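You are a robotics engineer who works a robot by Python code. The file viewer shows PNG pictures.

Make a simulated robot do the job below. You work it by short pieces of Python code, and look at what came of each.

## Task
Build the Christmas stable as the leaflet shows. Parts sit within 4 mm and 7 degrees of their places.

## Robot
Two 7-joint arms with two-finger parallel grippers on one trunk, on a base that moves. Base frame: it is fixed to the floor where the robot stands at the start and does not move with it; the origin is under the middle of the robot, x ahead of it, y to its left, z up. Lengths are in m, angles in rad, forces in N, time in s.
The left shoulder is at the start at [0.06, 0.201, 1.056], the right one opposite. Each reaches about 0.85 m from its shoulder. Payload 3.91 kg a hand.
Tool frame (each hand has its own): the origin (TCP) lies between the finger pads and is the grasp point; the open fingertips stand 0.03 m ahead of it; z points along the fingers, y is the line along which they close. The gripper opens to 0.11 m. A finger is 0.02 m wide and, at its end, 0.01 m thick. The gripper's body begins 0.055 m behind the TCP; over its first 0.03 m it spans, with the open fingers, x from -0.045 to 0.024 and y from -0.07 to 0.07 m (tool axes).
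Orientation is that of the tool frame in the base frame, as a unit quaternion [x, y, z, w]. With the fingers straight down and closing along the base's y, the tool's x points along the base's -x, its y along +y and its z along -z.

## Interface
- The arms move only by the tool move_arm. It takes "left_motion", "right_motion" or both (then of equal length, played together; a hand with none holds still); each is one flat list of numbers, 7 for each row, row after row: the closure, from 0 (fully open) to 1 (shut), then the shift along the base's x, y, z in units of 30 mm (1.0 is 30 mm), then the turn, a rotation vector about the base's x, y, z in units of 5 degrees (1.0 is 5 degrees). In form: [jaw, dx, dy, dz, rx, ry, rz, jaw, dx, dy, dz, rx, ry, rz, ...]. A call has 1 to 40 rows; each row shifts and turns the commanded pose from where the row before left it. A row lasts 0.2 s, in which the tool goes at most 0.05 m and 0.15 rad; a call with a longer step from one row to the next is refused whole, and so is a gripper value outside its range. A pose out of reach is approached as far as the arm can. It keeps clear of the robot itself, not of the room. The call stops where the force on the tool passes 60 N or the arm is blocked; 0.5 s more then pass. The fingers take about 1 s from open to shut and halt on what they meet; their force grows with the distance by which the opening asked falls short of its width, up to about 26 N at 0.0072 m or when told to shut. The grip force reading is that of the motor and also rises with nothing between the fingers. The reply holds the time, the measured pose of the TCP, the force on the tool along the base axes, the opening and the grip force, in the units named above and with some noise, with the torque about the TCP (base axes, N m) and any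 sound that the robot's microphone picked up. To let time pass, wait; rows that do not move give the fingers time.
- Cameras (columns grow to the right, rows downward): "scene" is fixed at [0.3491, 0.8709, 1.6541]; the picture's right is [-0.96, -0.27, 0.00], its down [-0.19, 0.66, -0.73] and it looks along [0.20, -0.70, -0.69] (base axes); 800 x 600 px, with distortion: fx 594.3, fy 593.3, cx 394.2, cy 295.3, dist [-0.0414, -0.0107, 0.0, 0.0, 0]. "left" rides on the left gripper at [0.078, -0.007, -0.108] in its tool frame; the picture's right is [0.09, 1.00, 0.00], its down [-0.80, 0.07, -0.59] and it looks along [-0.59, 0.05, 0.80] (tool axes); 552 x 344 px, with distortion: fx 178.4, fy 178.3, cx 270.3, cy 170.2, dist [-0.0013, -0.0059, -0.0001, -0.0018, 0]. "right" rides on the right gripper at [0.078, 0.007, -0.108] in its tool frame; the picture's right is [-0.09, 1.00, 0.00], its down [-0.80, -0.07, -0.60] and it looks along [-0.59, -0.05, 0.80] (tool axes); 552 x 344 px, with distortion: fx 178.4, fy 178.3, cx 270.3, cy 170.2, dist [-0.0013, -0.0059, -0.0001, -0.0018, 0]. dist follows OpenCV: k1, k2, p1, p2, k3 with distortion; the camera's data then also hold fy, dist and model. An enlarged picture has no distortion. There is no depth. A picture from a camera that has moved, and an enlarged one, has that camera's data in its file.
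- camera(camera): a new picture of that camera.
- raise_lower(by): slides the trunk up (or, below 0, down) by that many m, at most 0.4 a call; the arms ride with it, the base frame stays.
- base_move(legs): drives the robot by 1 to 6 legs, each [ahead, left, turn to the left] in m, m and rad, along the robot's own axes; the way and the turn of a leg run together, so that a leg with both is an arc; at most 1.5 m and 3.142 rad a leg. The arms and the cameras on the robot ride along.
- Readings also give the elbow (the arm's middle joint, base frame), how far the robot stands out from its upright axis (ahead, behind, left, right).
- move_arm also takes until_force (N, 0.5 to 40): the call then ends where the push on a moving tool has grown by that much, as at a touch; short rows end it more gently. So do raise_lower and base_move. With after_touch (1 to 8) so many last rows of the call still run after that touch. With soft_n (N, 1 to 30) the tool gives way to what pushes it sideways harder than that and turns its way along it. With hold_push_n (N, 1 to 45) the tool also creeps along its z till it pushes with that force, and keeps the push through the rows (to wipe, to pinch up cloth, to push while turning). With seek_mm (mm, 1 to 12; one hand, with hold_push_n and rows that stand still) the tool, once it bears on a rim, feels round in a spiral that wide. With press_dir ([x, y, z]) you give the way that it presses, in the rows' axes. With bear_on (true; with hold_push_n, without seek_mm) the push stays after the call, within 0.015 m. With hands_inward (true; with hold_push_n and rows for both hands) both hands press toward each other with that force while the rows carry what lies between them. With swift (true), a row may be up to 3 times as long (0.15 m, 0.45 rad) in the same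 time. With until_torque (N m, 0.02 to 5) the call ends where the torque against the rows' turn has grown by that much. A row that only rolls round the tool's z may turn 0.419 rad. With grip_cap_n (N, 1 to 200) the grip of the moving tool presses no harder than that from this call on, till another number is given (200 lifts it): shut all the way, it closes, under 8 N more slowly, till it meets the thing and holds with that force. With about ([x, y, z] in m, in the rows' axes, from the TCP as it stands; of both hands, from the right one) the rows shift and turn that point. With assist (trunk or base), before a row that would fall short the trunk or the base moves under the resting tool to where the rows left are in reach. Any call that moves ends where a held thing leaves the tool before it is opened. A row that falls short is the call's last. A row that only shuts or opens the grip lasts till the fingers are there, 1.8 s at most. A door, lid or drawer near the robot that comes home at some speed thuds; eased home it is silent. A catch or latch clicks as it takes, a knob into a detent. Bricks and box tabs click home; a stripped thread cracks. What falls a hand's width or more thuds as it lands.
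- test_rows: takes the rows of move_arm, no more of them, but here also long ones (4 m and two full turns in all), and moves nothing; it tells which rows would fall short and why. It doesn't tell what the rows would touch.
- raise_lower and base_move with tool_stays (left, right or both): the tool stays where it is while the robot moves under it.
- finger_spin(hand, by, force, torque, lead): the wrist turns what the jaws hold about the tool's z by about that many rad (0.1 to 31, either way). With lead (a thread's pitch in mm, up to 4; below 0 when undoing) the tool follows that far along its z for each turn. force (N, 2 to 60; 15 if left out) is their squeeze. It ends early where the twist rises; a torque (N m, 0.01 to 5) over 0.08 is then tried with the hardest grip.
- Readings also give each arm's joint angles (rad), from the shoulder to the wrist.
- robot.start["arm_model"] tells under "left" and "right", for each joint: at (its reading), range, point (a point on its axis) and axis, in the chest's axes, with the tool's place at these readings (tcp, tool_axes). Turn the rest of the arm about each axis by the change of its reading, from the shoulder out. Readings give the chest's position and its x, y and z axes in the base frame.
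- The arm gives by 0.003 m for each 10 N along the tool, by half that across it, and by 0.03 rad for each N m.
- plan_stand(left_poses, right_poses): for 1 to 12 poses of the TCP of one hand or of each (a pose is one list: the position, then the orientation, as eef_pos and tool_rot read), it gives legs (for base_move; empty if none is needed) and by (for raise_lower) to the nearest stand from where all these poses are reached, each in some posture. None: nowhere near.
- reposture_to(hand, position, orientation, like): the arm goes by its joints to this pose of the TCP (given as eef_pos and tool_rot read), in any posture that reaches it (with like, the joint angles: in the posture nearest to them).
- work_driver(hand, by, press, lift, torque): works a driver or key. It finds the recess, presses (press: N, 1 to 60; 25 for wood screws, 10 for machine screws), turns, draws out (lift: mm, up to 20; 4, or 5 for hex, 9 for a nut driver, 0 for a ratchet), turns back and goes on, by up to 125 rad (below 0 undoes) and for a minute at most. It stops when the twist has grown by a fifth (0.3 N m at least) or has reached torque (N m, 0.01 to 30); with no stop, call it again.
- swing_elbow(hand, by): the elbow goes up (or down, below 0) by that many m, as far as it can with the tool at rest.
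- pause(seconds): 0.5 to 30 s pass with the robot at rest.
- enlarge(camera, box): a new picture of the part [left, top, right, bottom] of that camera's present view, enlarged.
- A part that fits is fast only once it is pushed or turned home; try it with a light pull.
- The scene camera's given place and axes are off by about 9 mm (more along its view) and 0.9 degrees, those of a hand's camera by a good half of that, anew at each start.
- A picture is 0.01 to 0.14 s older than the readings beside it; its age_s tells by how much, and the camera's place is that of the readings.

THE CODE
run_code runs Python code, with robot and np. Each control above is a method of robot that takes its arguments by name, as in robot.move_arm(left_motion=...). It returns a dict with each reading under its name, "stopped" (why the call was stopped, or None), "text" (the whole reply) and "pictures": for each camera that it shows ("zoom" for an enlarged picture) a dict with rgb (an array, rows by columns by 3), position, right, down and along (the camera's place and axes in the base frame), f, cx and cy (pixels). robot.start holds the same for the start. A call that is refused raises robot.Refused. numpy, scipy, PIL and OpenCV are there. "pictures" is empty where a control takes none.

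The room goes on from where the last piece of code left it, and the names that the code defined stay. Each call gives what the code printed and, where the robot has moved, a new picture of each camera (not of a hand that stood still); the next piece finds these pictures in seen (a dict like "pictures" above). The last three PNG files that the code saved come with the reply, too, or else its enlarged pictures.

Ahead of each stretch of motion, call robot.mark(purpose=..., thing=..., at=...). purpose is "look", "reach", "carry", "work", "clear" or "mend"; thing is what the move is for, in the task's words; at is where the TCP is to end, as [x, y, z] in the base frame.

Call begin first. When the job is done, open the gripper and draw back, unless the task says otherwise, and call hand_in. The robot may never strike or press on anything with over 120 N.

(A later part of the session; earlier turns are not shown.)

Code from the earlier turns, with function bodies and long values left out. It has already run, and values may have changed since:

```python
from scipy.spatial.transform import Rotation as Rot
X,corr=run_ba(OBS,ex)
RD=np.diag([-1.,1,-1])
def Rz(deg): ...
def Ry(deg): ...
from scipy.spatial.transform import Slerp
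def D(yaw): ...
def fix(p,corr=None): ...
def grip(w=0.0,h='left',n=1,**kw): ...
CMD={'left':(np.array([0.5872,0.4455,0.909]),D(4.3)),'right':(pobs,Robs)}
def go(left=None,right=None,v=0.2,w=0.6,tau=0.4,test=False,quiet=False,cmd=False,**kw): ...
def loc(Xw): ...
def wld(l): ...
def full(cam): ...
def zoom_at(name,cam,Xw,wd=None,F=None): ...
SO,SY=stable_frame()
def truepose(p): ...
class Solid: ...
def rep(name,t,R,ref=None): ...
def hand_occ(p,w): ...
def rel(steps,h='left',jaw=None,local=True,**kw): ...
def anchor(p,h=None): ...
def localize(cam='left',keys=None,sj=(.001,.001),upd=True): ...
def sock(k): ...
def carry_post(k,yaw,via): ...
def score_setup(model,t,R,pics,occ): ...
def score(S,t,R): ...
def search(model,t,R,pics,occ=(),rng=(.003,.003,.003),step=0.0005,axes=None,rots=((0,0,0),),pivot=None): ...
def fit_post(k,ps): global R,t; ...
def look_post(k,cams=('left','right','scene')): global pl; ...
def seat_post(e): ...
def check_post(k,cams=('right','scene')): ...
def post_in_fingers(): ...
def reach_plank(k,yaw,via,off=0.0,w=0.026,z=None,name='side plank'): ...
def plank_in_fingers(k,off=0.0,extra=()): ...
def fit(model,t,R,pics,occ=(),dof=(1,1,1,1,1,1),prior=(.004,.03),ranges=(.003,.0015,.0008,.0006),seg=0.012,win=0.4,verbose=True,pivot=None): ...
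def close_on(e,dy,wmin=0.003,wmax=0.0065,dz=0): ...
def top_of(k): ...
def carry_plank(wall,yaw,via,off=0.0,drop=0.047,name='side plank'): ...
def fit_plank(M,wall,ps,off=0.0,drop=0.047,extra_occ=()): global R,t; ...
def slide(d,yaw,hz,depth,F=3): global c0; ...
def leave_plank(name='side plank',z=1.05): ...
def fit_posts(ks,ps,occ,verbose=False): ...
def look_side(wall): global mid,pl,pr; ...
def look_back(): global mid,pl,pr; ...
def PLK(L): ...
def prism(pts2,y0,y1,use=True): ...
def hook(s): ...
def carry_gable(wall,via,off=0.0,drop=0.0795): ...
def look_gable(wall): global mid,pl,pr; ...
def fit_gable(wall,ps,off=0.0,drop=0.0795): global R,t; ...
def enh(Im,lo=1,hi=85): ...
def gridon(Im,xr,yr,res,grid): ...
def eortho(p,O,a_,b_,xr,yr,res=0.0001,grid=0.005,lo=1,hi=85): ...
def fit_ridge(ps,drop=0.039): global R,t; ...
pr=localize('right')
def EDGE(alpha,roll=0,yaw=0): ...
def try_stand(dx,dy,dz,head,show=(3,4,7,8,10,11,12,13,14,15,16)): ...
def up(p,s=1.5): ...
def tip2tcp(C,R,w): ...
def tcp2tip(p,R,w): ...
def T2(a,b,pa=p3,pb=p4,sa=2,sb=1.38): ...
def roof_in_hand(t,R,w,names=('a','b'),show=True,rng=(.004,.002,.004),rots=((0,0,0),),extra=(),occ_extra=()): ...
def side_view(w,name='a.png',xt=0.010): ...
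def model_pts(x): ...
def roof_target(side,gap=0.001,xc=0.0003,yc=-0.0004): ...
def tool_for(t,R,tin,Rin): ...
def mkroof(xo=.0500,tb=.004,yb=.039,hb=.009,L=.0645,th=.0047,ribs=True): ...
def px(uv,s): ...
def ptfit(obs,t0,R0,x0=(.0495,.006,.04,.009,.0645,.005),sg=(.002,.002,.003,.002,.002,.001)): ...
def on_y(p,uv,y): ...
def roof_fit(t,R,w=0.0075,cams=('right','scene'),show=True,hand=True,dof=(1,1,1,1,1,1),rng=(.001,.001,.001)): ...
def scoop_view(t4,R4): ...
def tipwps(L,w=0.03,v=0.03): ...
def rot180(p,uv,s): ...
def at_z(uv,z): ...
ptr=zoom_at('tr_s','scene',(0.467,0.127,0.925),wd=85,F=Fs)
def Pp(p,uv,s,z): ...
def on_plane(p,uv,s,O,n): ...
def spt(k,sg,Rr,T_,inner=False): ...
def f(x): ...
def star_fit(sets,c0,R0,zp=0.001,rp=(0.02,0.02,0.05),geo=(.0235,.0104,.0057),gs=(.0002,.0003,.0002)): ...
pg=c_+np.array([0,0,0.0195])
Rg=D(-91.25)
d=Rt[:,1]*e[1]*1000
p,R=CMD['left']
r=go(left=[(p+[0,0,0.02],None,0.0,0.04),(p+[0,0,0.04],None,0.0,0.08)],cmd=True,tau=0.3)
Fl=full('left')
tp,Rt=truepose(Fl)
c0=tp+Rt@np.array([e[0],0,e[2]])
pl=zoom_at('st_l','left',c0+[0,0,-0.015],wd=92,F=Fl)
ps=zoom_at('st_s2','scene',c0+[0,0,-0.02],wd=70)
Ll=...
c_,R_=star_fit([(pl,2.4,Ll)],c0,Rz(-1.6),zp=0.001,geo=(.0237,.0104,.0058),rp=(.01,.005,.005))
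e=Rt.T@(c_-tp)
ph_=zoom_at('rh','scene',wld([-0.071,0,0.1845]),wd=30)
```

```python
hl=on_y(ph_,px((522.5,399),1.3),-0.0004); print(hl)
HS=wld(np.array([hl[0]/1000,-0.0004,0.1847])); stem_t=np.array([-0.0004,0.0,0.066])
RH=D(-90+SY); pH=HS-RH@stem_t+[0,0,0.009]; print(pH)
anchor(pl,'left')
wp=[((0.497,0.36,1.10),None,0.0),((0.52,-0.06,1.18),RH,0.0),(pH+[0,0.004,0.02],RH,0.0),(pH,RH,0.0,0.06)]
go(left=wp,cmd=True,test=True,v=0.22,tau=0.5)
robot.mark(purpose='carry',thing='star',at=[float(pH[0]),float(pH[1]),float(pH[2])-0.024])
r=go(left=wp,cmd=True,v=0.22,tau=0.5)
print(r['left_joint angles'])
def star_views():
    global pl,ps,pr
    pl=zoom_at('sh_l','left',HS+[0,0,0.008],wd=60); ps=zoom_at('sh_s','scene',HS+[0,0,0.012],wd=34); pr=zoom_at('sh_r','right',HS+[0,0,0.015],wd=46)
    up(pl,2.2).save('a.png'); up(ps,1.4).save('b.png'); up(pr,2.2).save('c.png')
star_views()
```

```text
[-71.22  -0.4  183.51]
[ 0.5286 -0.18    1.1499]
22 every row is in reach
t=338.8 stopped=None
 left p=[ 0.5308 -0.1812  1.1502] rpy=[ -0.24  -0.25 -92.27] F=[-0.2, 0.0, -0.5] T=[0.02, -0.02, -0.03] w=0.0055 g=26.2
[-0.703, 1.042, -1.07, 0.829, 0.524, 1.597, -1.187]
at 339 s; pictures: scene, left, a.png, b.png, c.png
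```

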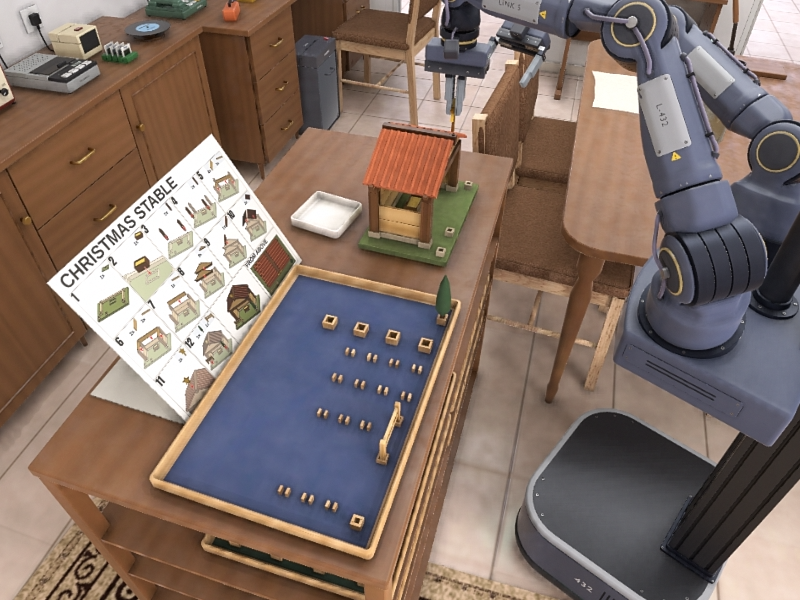

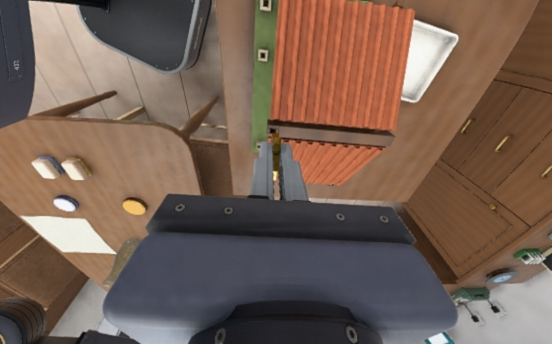

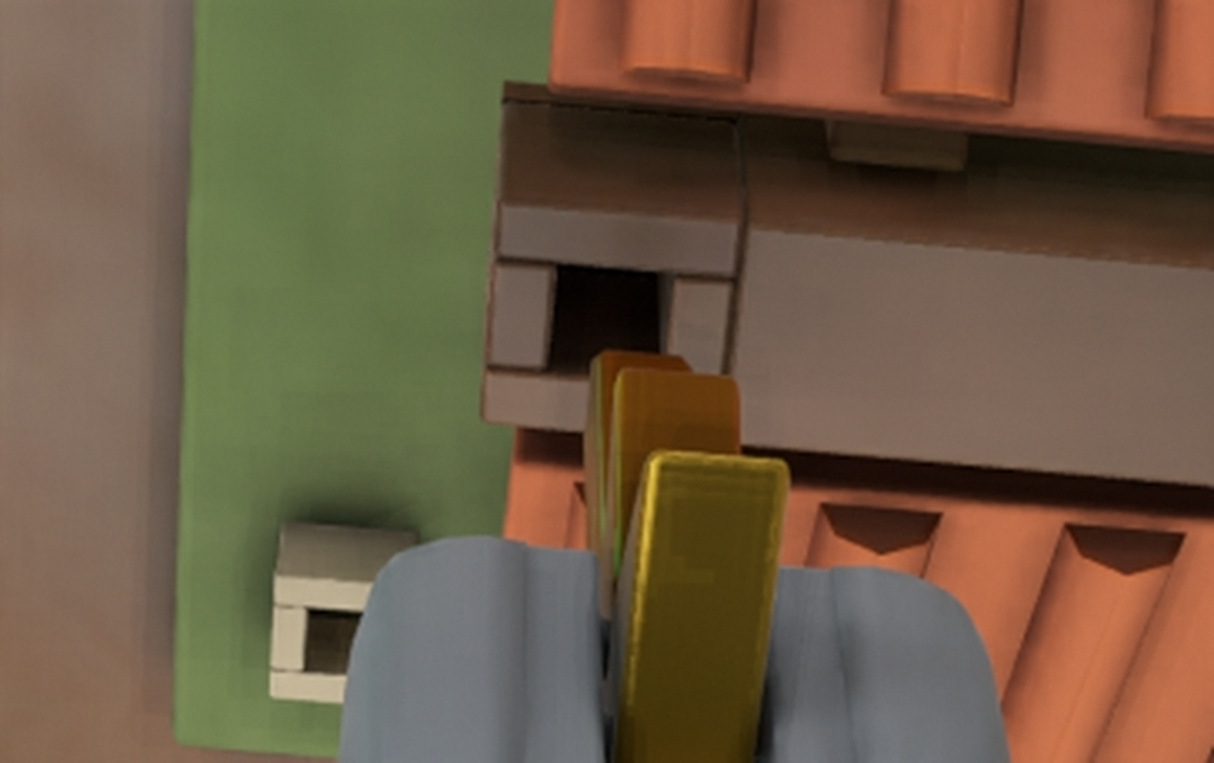

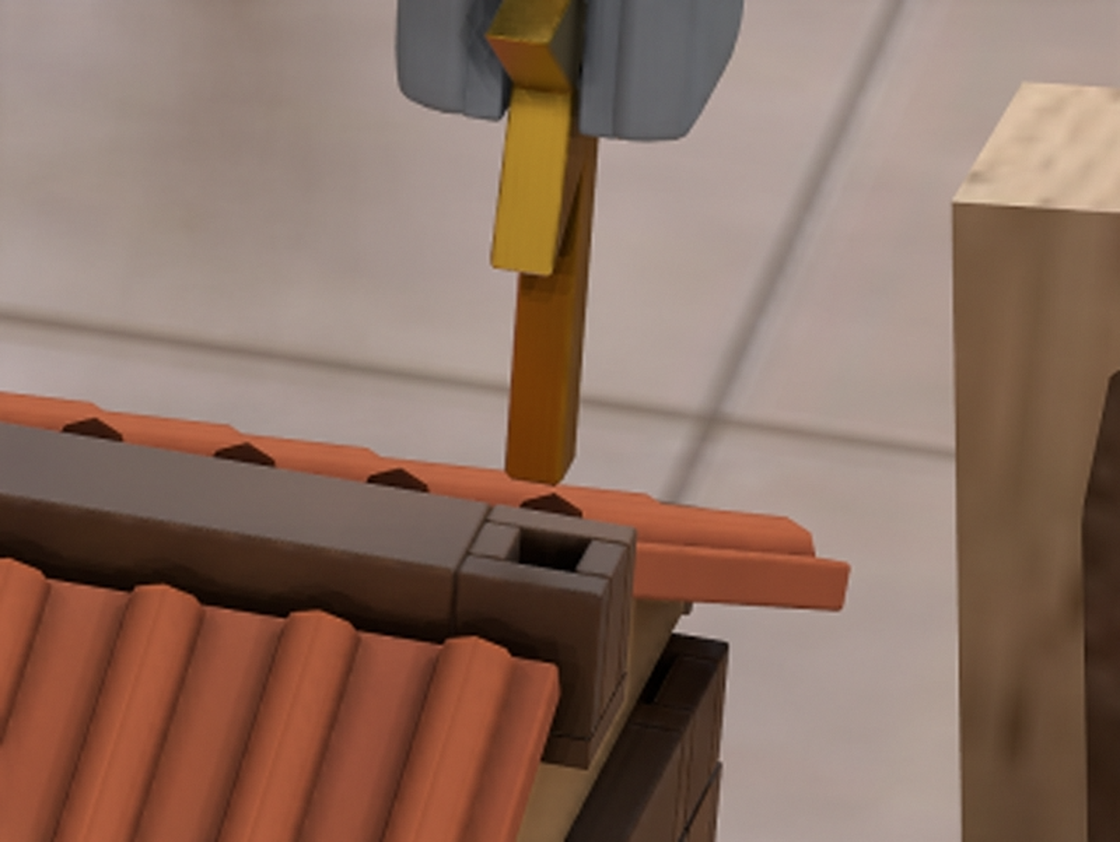

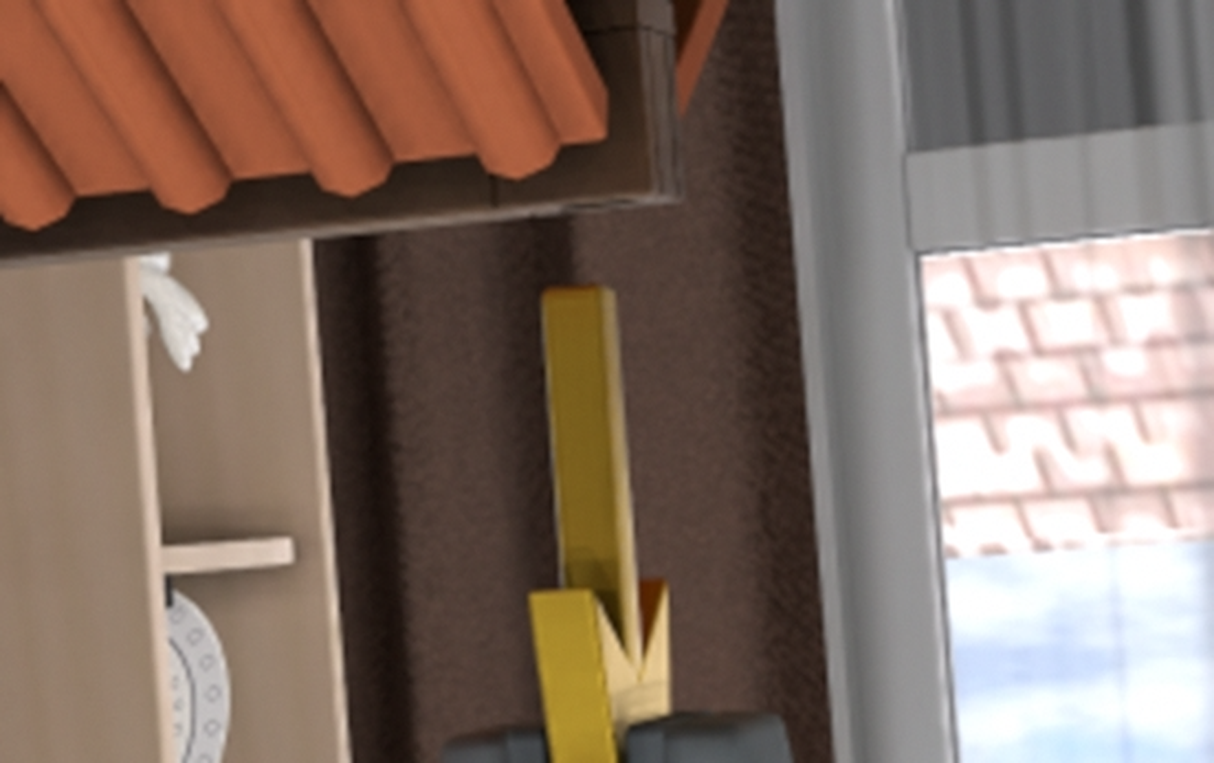

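```python
zt=HS[2]
hc=[loc(Pp(pl,uv,2.2,zt))*1000 for uv in ((556,264),(676,274),(548,369),(667,378))]; print(np.round(hc,2)); hcen=np.mean(hc,0)
for h_ in (0.0078,0.0084,0.009):
    sc=[loc(Pp(pl,uv,2.2,zt+h_))*1000 for uv in ((599,349),(691,356))]; print(h_,np.round(np.array(sc)-hcen,2))
print('scene',on_y(ps,px((540,466),1.4),-0.0004)-on_y(ps,px((553,551),1.4),-0.0004))
print('right',on_y(pr,px((578,287),2.2),-0.0004)-on_y(pr,px((587,204),2.2),-0.0004))
print('right block corners',on_y(pr,px((657,193),2.2),-0.0073),on_y(pr,px((494,207),2.2),-0.0073),on_y(pr,px((681,200),2.2),0.0065))
print('right stem',on_y(pr,px((542,296),2.2),-0.0033),on_y(pr,px((615,292),2.2),0.0025),on_y(pr,px((561,586),2.2),-0.0033),on_y(pr,px((634,582),2.2),0.0025))
```

```text
[[-74.33   2.81 184.7 ]
 [-67.5    2.85 184.7 ]
 [-74.21  -3.61 184.7 ]
 [-67.31  -3.53 184.7 ]]
0.0078 [[-0.95  1.79  7.8 ]
 [ 4.15  1.85  7.8 ]]
0.0084 [[-0.98  2.06  8.4 ]
 [ 4.1   2.12  8.4 ]]
0.009 [[-1.01  2.33  9.  ]
 [ 4.05  2.39  9.  ]]
scene [1.86 0.   8.33]
right [1.38 0.   7.33]
right block corners [-78.55  -7.3  183.9 ] [-64.02  -7.3  183.68] [-77.51   6.5  183.81]
right stem [-66.69  -3.3  191.75] [-71.86   2.5  191.72] [-66.41  -3.3  217.66] [-71.58   2.5  217.82]
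at 339 s; pictures: none, as the robot has not moved
```

```python
r=rel([(-0.9,0.55,-2.0),(-0.7,0.45,-2.3),(0,0,-1.5)],until_force=2)
star_views()
```

```text
t=340.5 stopped=None
 left p=[ 0.5279 -0.1794  1.1448] rpy=[ -0.08  -0.08 -92.27] F=[0.1, 0.6, -0.2] T=[0.01, 0.01, 0.02] w=0.0055 g=26.1
  moved [-3.   1.7 -5.4]
at 341 s; pictures: scene, left, a.png, b.png, c.png
```

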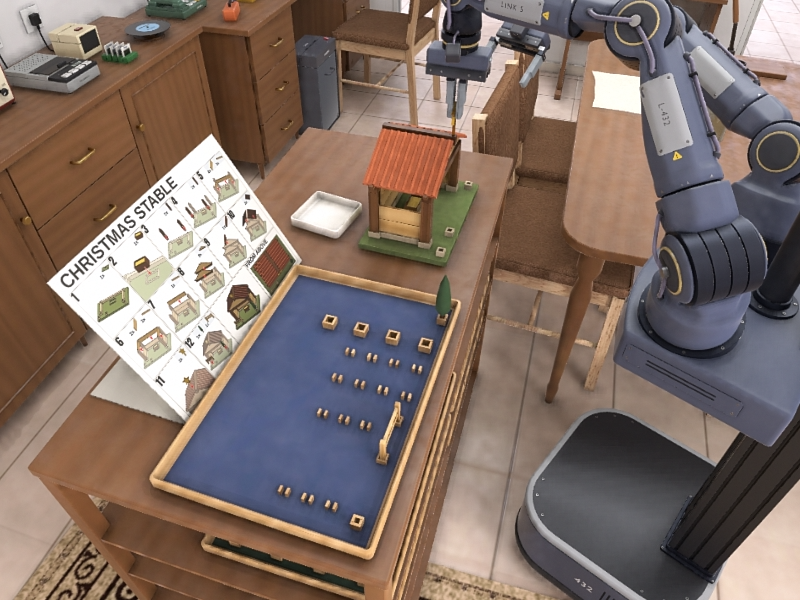

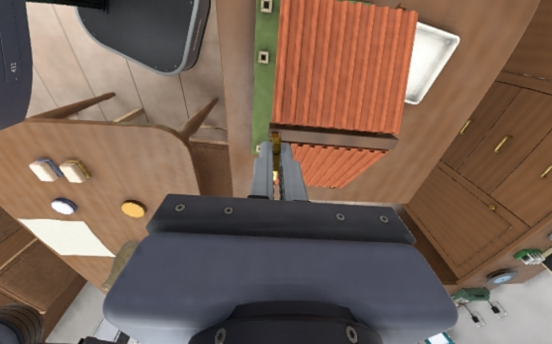

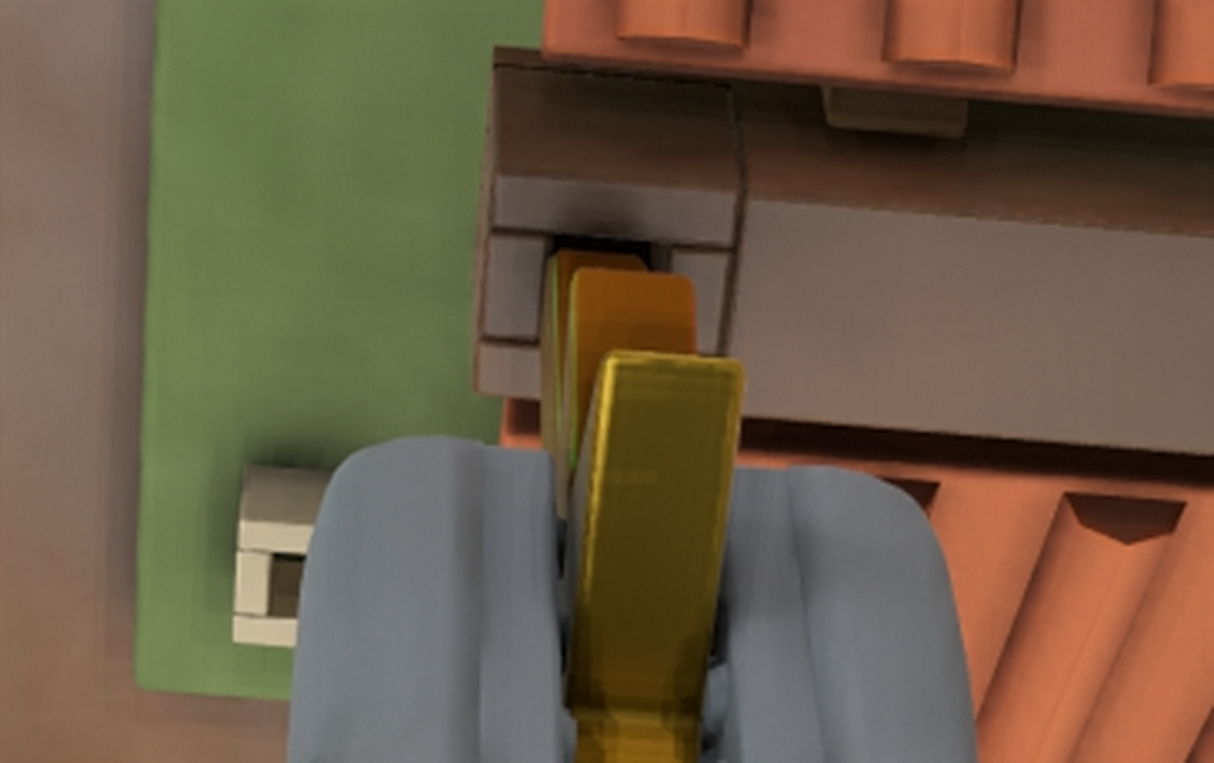

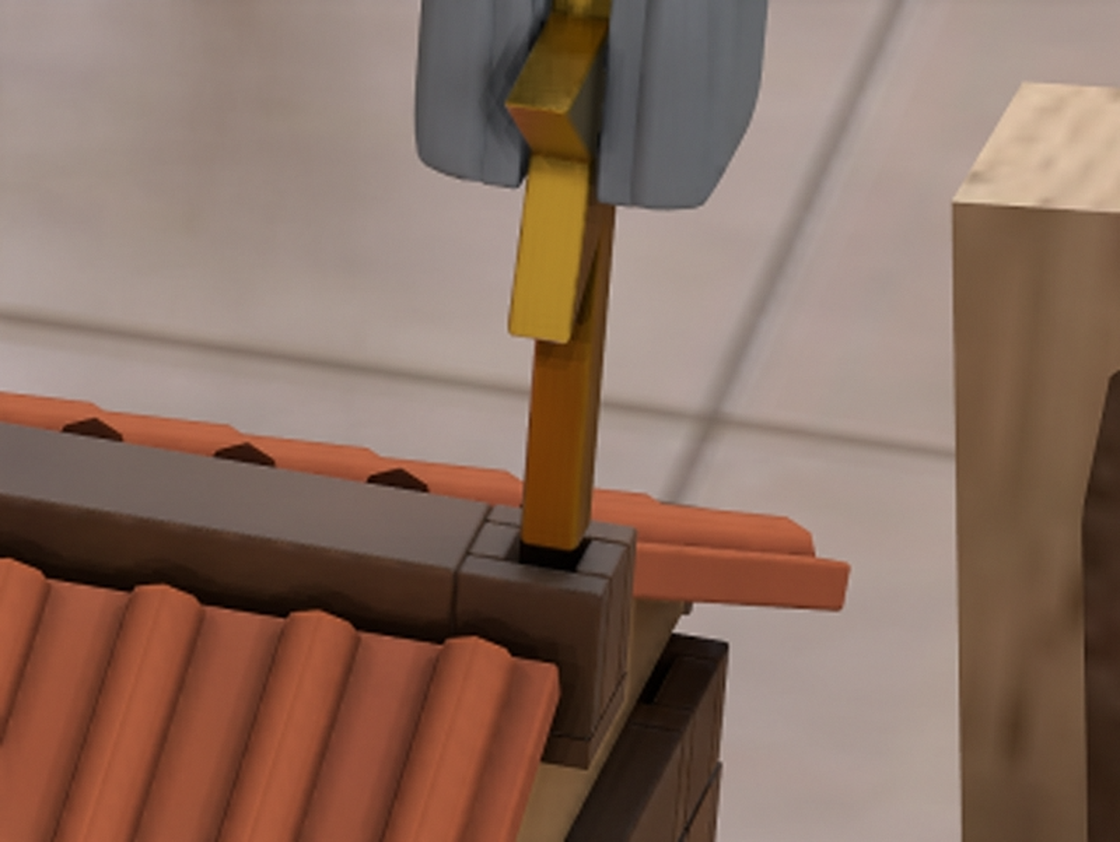

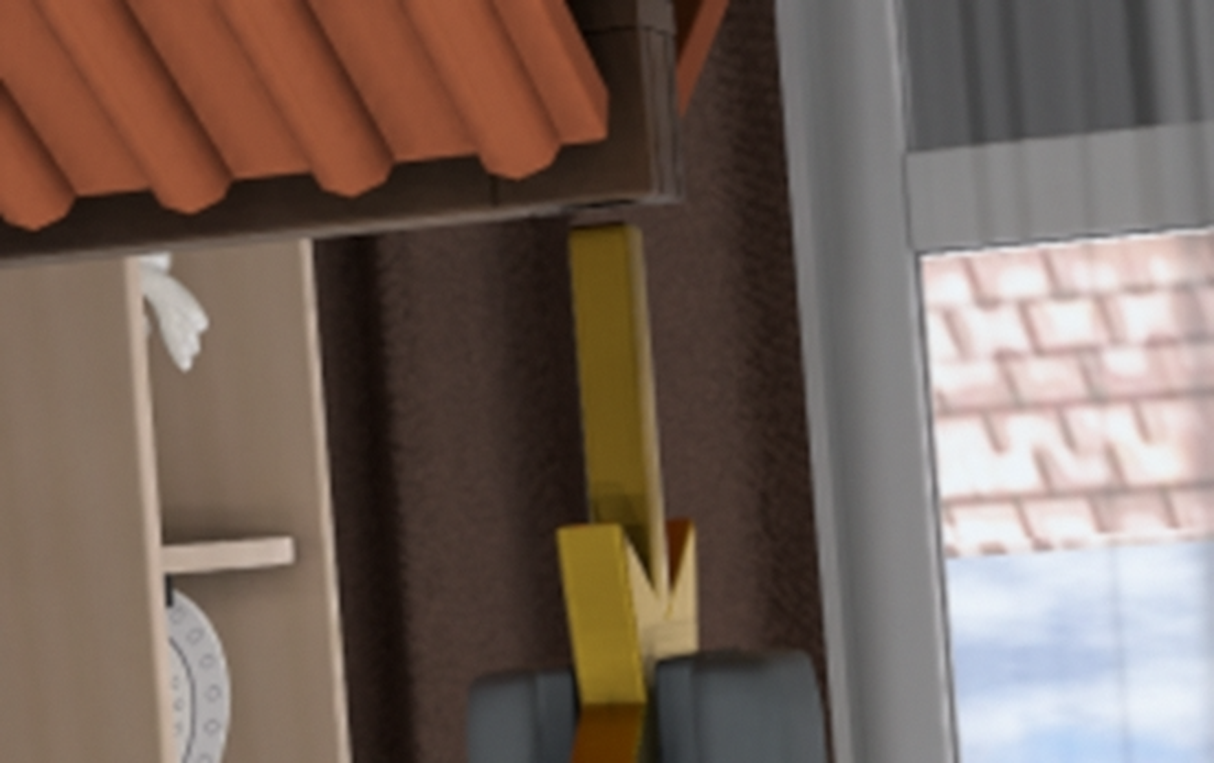

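```python
hc=np.array([loc(Pp(pl,uv,2.2,zt))*1000 for uv in ((550,232),(673,243),(542,340))]); hcen=np.array([(hc[0,0]+hc[1,0])/2,(hc[0,1]+hc[2,1])/2,hc[0,2]]); print(hc.round(2))
for h_ in (0.0018,0.0024):
    sc=[loc(Pp(pl,uv,2.2,zt+h_))*1000 for uv in ((553,248),(647,255))]; print(h_,np.round(np.array(sc)-hcen,2))
print('scene',on_y(ps,px((557,535),1.4),-0.0004)-on_y(ps,px((553,551),1.4),-0.0004))
print('right',on_y(pr,px((604,223),2.2),-0.0004)-on_y(pr,px((587,204),2.2),-0.0004))
```

```text
[[-74.74   4.47 184.7 ]
 [-67.84   4.43 184.7 ]
 [-74.57  -2.1  184.7 ]]
0.0018 [[-3.29  3.15  1.8 ]
 [ 1.94  3.2   1.8 ]]
0.0024 [[-3.32  3.41  2.4 ]
 [ 1.89  3.46  2.4 ]]
scene [-0.26  0.    1.68]
right [-1.4   0.    1.84]
at 341 s; pictures: none, as the robot has not moved
```

```python
r=rel([(0.6,-0.35,-0.3),(0,0,-0.7),(0,0,-1.0),(0,0,-1.0),(0,0,-1.0)],until_force=1.5)
star_views()
pS=zoom_at('hs','scene',wld([0,0.0,0.18]),wd=110); up(pS,1.3).save('c.png')
```

```text
t=341.7 stopped=None
 left p=[ 0.5292 -0.1792  1.1404] rpy=[ -0.08  -0.08 -92.27] F=[0.1, -0.1, 0.3] T=[0.01, -0.02, -0.02] w=0.0055 g=26.6
  moved [ 1.3  0.3 -4.4]
at 342 s; pictures: scene, left, a.png, b.png, c.png
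```

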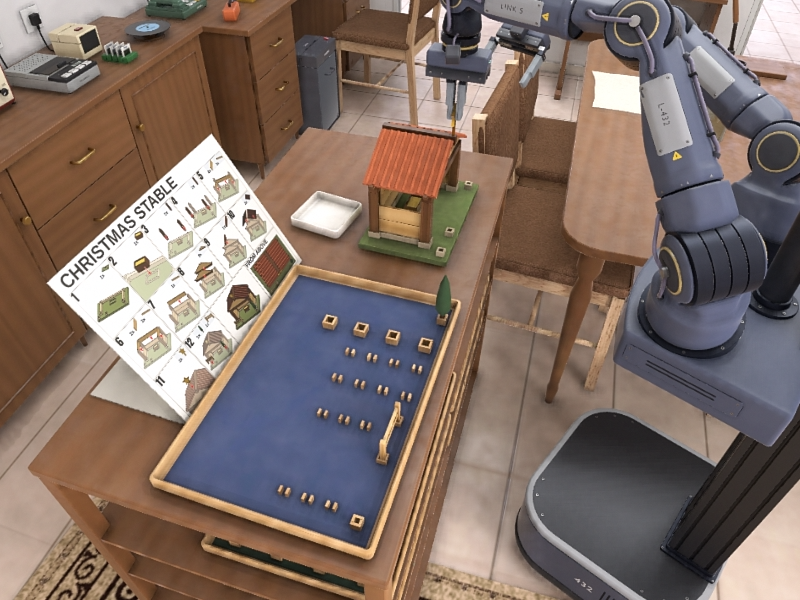

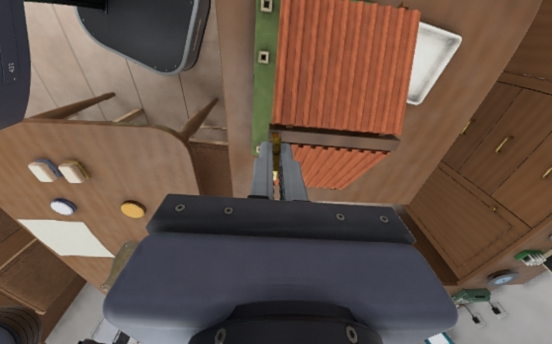

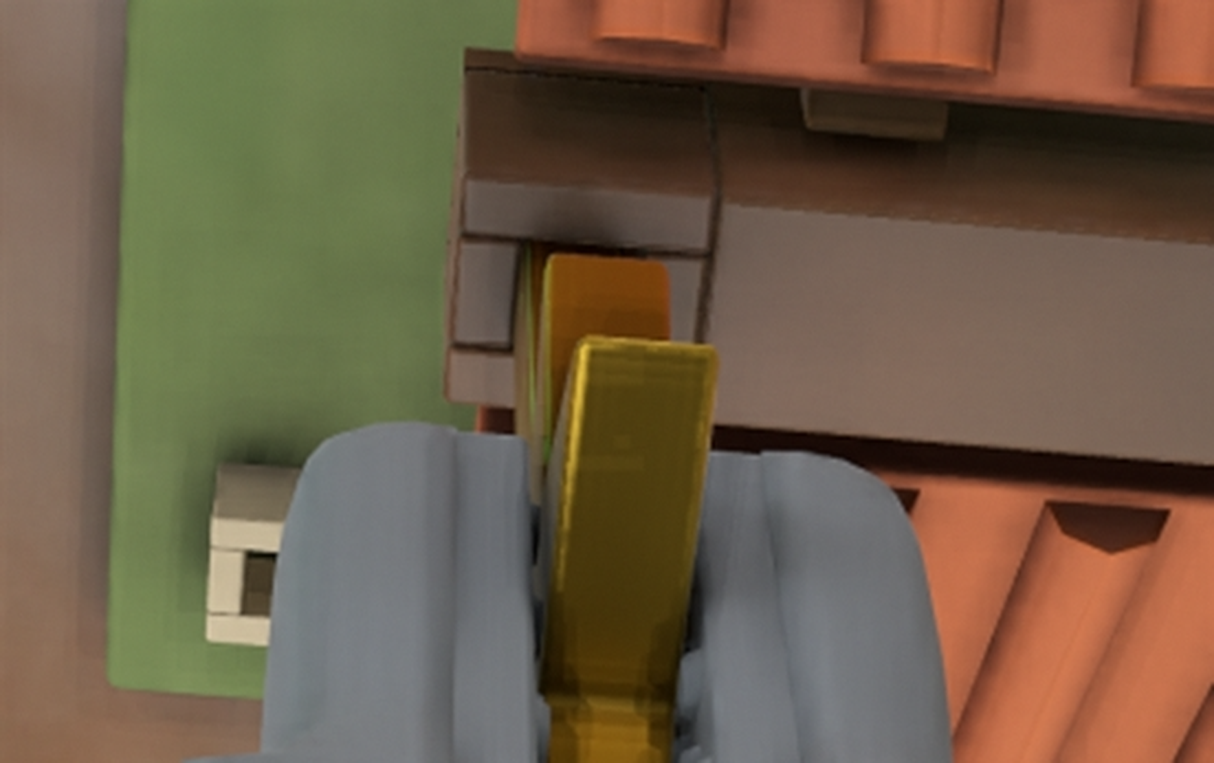

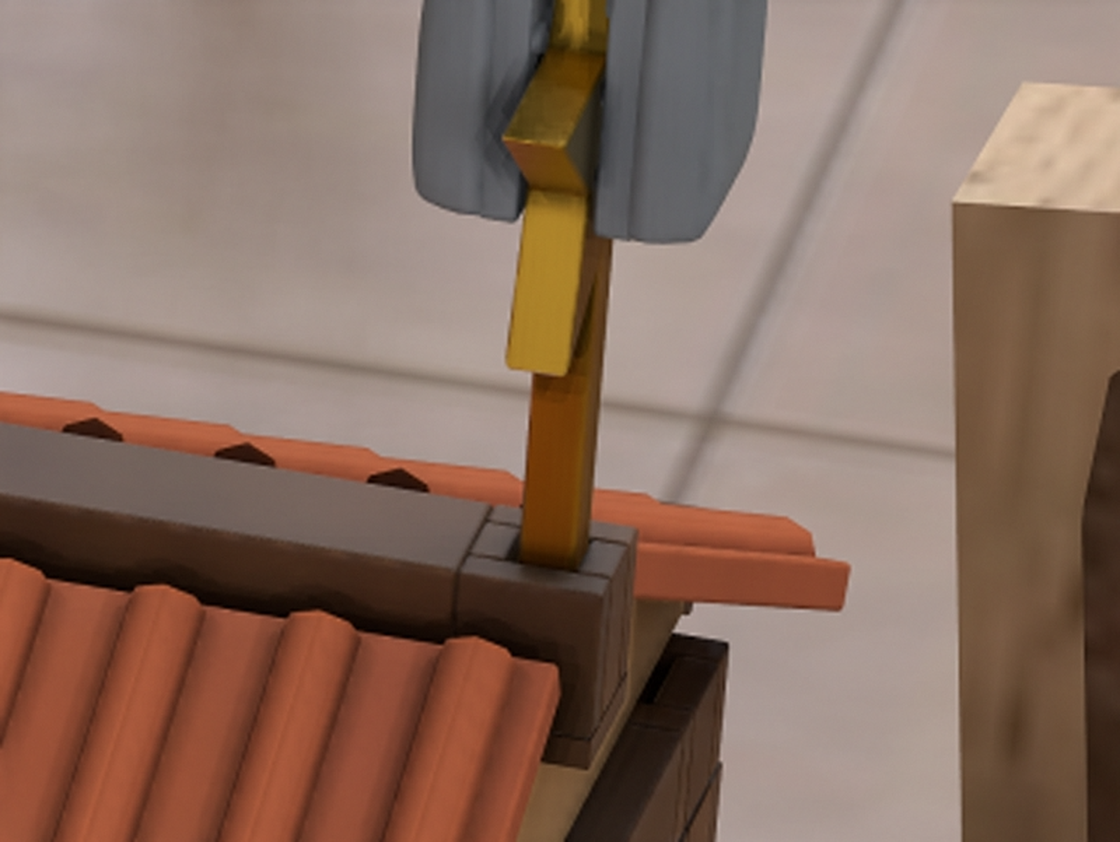

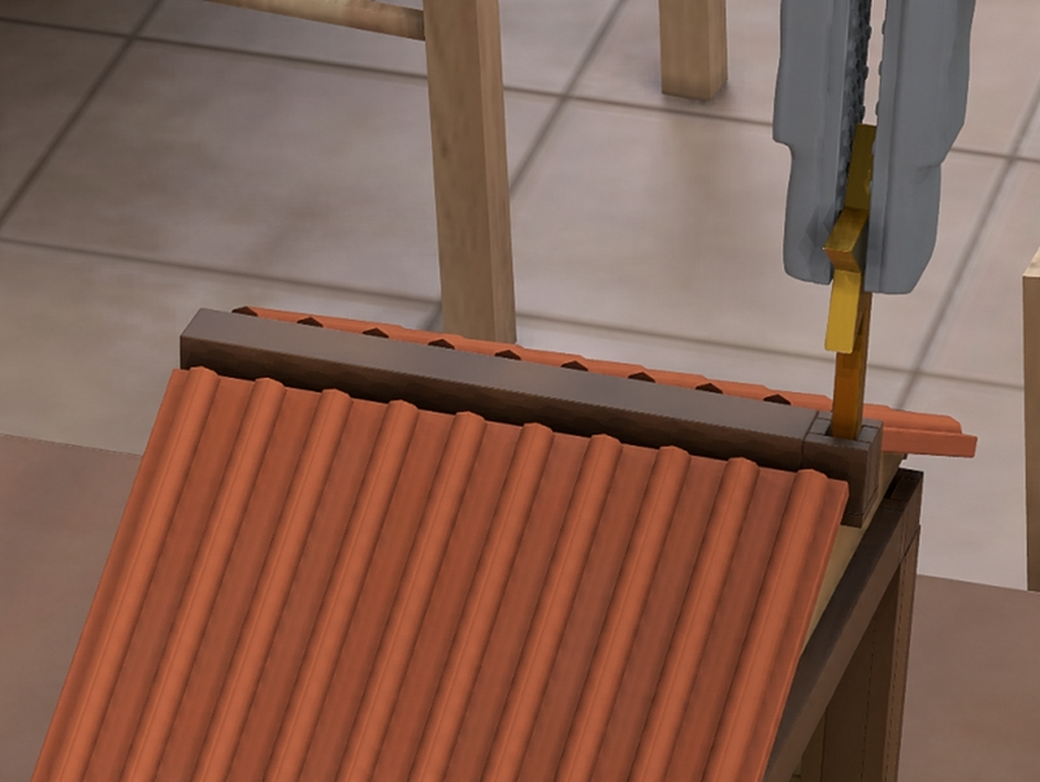

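```python
r=rel([(0.3,0,-1.5),(0,0,-2),(0,0,-2),(0,0,-2),(0,0,-1.7),(0,0,-1.3),(0,0,-0.8)],until_force=1.5)
star_views()
pS=zoom_at('hs','scene',wld([0,0.0,0.18]),wd=110); up(pS,1.3).save('a.png')
```

```text
t=343.8 stopped=None
 left p=[ 0.5276 -0.1799  1.1293] rpy=[ -0.08  -0.08 -92.27] F=[-0.3, -0.5, -0.2] T=[0.01, -0.01, -0.01] w=0.0055 g=26.1
  moved [ -1.6  -0.8 -11.1]
at 344 s; pictures: scene, left, b.png, c.png, a.png
```

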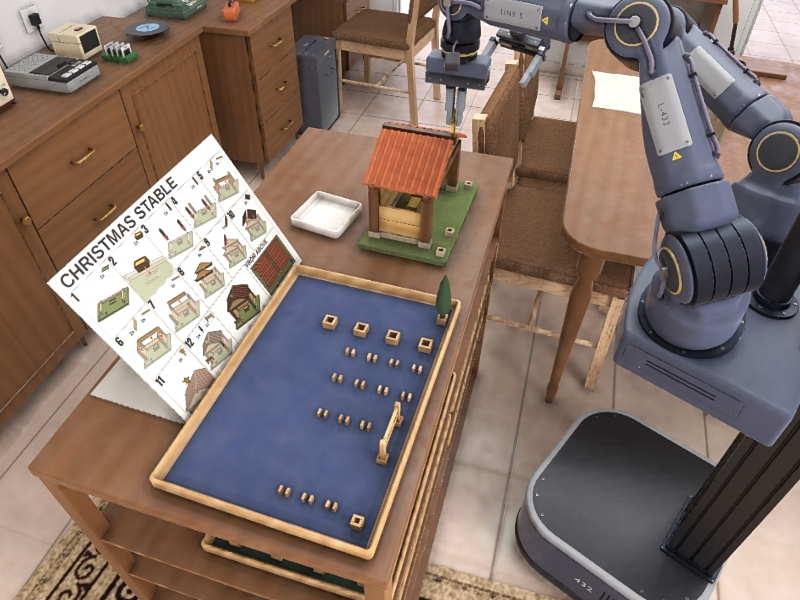

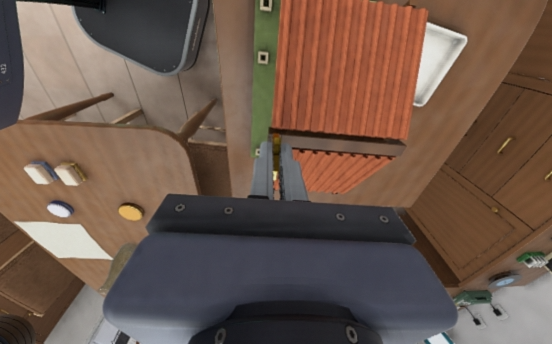

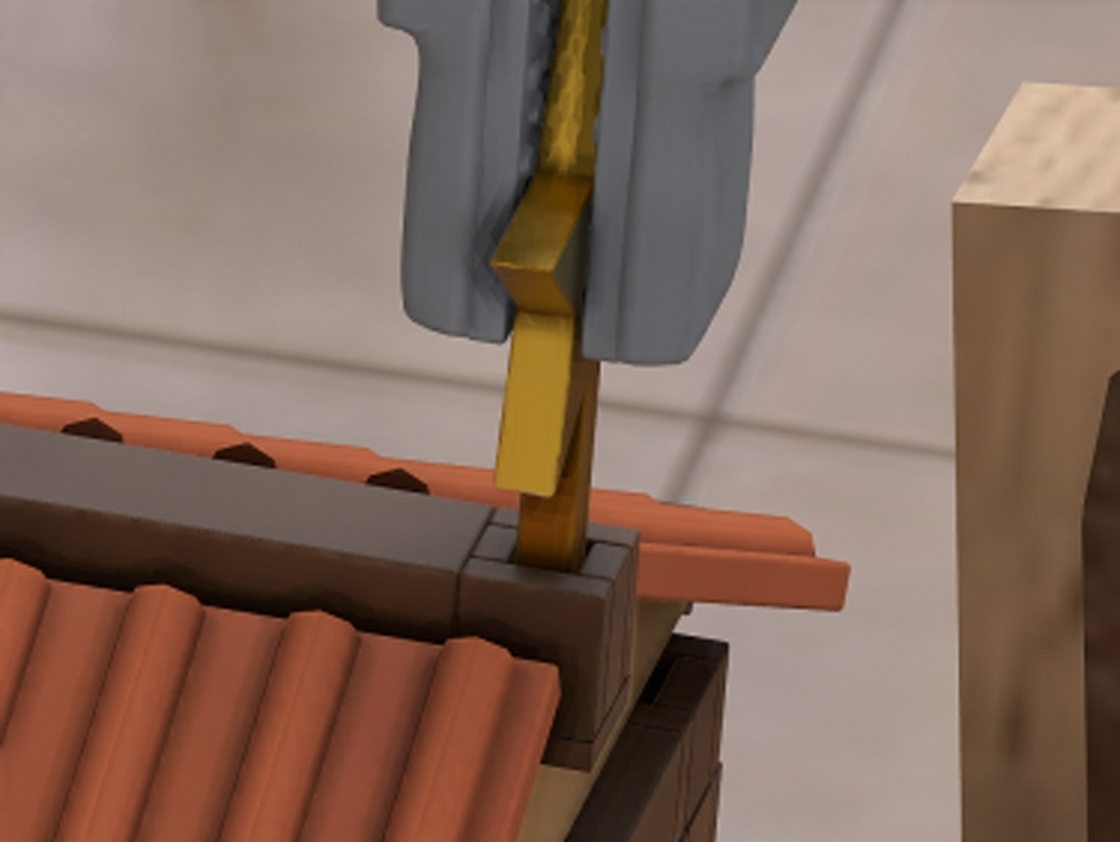

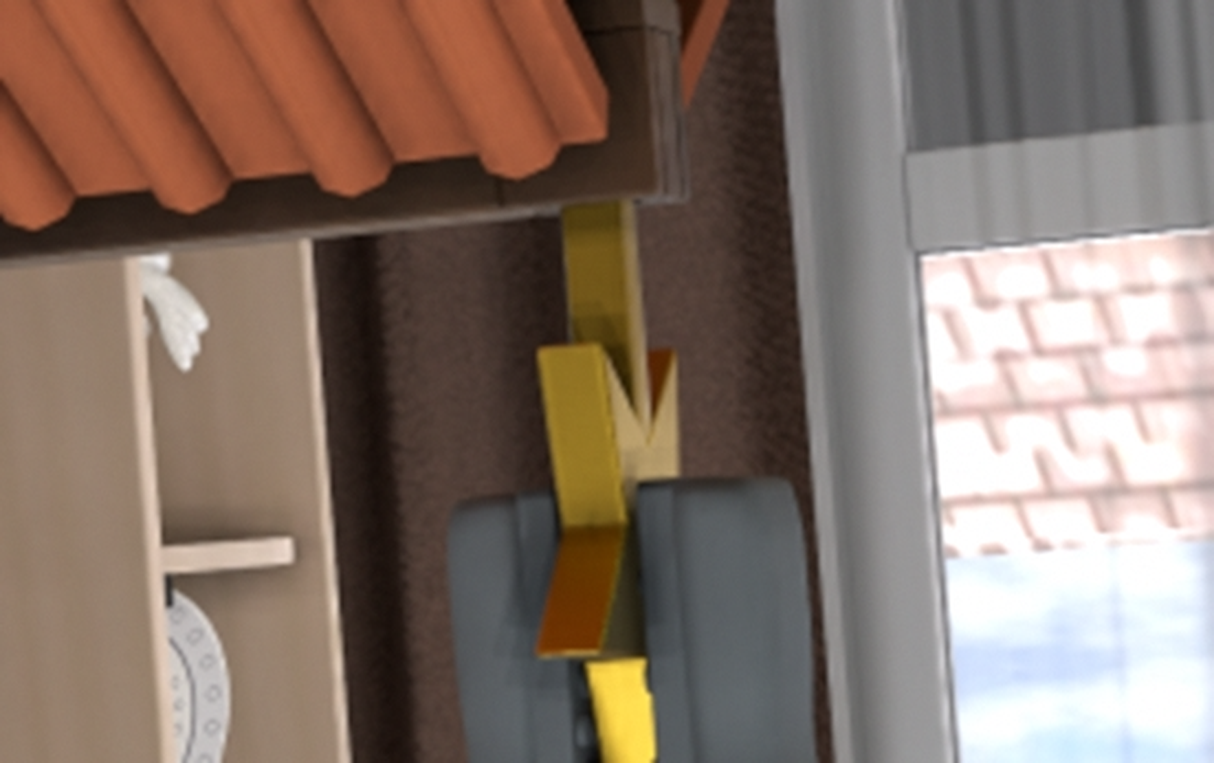

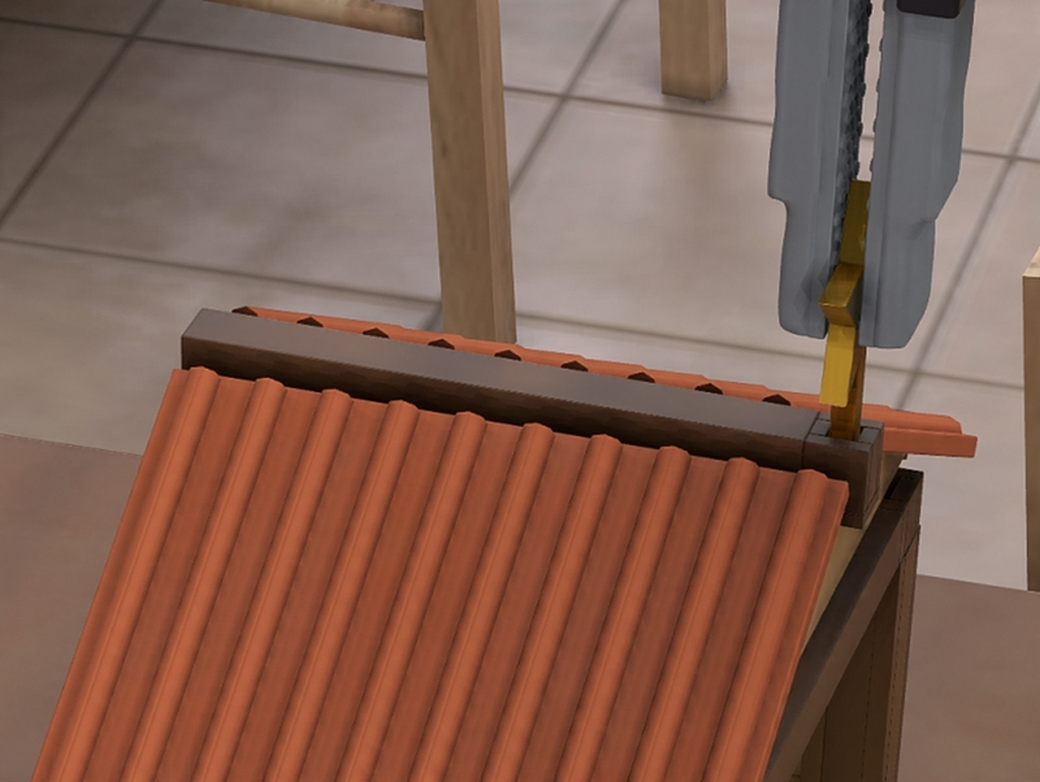

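```python
TC=np.array([0.4676,0.1275,0.8675]); q=fix(ptr); n=q['position']-TC; n[2]=0; n/=np.linalg.norm(n); tx=np.array([-n[1],n[0],0])
for uvs in (((579,100),(579,100)),((510,207),(629,214)),((456,389),(652,405)),((442,545),(644,562)),((505,655),(563,660))):
    a_,b_=[on_plane(ptr,uv,1.4,TC,n)-TC for uv in uvs]; print('z',round((a_[2]+b_[2])*500,1),'r',round(abs((a_-b_)@tx)*500,1),'off',round((a_+b_)@tx*500,1))
print('socket top',on_plane(ptr,(574,703),1.4,TC+[0,0.0084,0],np.array([0.028,1,0]))-TC)
def PIT(al,yaw=0): return Rz(yaw)@Ry(al-90)@RD
p,R=CMD['left']
RT_=PIT(48,SY); gp=TC+[0,0,0.05]; pg=gp-RT_[:,2]*0.013; ph=pg-RT_[:,2]*0.03; print(pg,ph)
wpA=[(p+[0,0,0.04],None,0.022,0.1)]
Rm=Slerp([0,1],Rot.from_matrix([R,RT_]))
wpB=[(p+[-0.025,0.05,0.045],Rm(0.15).as_matrix(),0.03),((0.44,0.06,1.07),Rm(0.8).as_matrix(),0.05),(ph-RT_[:,2]*0.03,RT_,0.05),(ph,RT_,0.05,0.1)]
go(left=wpA+wpB,cmd=True,test=True)
pp=X['tr']+[0,0,0.038]-RT_[:,2]*0.013
wpC=[(pg,RT_,0.05),(pg+[0,0,0.04],None,0.0),((0.45,-0.1,0.98),None,0.0),(pp+[-0.02,0,0.03],None,0.0),(pp+[0,0,0.02],None,0.0),(pp,None,0.0),(pp+[-0.04,0,0.04],None,0.05),((0.44,0.1,1.0),None,0.09),((0.476,0.394,0.905),None,0.09),((0.47,0.3,0.97),None,0.0),((0.50,-0.084,0.915),None,0.0)]
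go(left=wpA+wpB+wpC,cmd=True,test=True,v=0.5,w=1.5)
```

```text
z 115.1 r 0.0 off -0.2
z 95.9 r 7.7 off -0.3
z 62.3 r 13.0 off -0.3
z 32.9 r 13.7 off 0.0
z 12.7 r 4.0 off -0.0
socket top [-0.0075  0.0086  0.0144]
[0.4589 0.1278 0.9272] [0.4389 0.1286 0.9495]
20 every row is in reach
30 every row is in reach
at 344 s; pictures: scene
```

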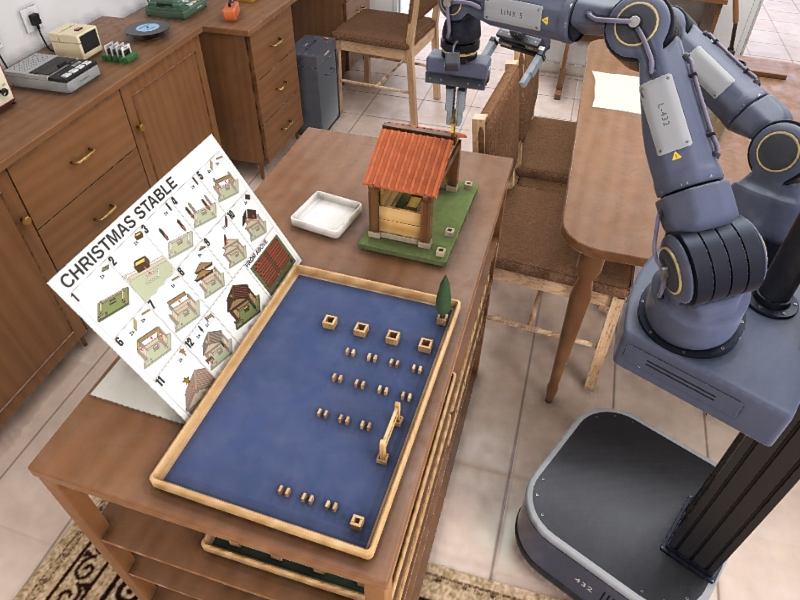

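```python
p,R=CMD['left']
robot.mark(purpose='clear',thing='star',at=[float(p[0]),float(p[1]),float(p[2])+0.042])
r=grip(0.022)
r=go(left=[(p+[0,0,0.042],None,0.022,0.1)],cmd=True,tau=0.3)
star_views()
pS=zoom_at('hs','scene',wld([0,0.0,0.19]),wd=110); up(pS,1.3).save('a.png')
```

```text
t=344.5 stopped=None
 left p=[ 0.5274 -0.1798  1.1298] rpy=[ -0.08  -0.08 -92.27] F=[-0.5, -0.3, -0.9] T=[0.0, 0.04, 0.01] w=0.0216 g=0.1 | meanF [[0.14, 0.25, 0.08]]
t=345.7 stopped=None
 left p=[ 0.5281 -0.1796  1.171 ] rpy=[ -0.08  -0.08 -92.27] F=[0.3, 0.0, -0.3] T=[0.01, 0.0, -0.03] w=0.0216 g=0.1
at 346 s; pictures: scene, left, b.png, c.png, a.png
```

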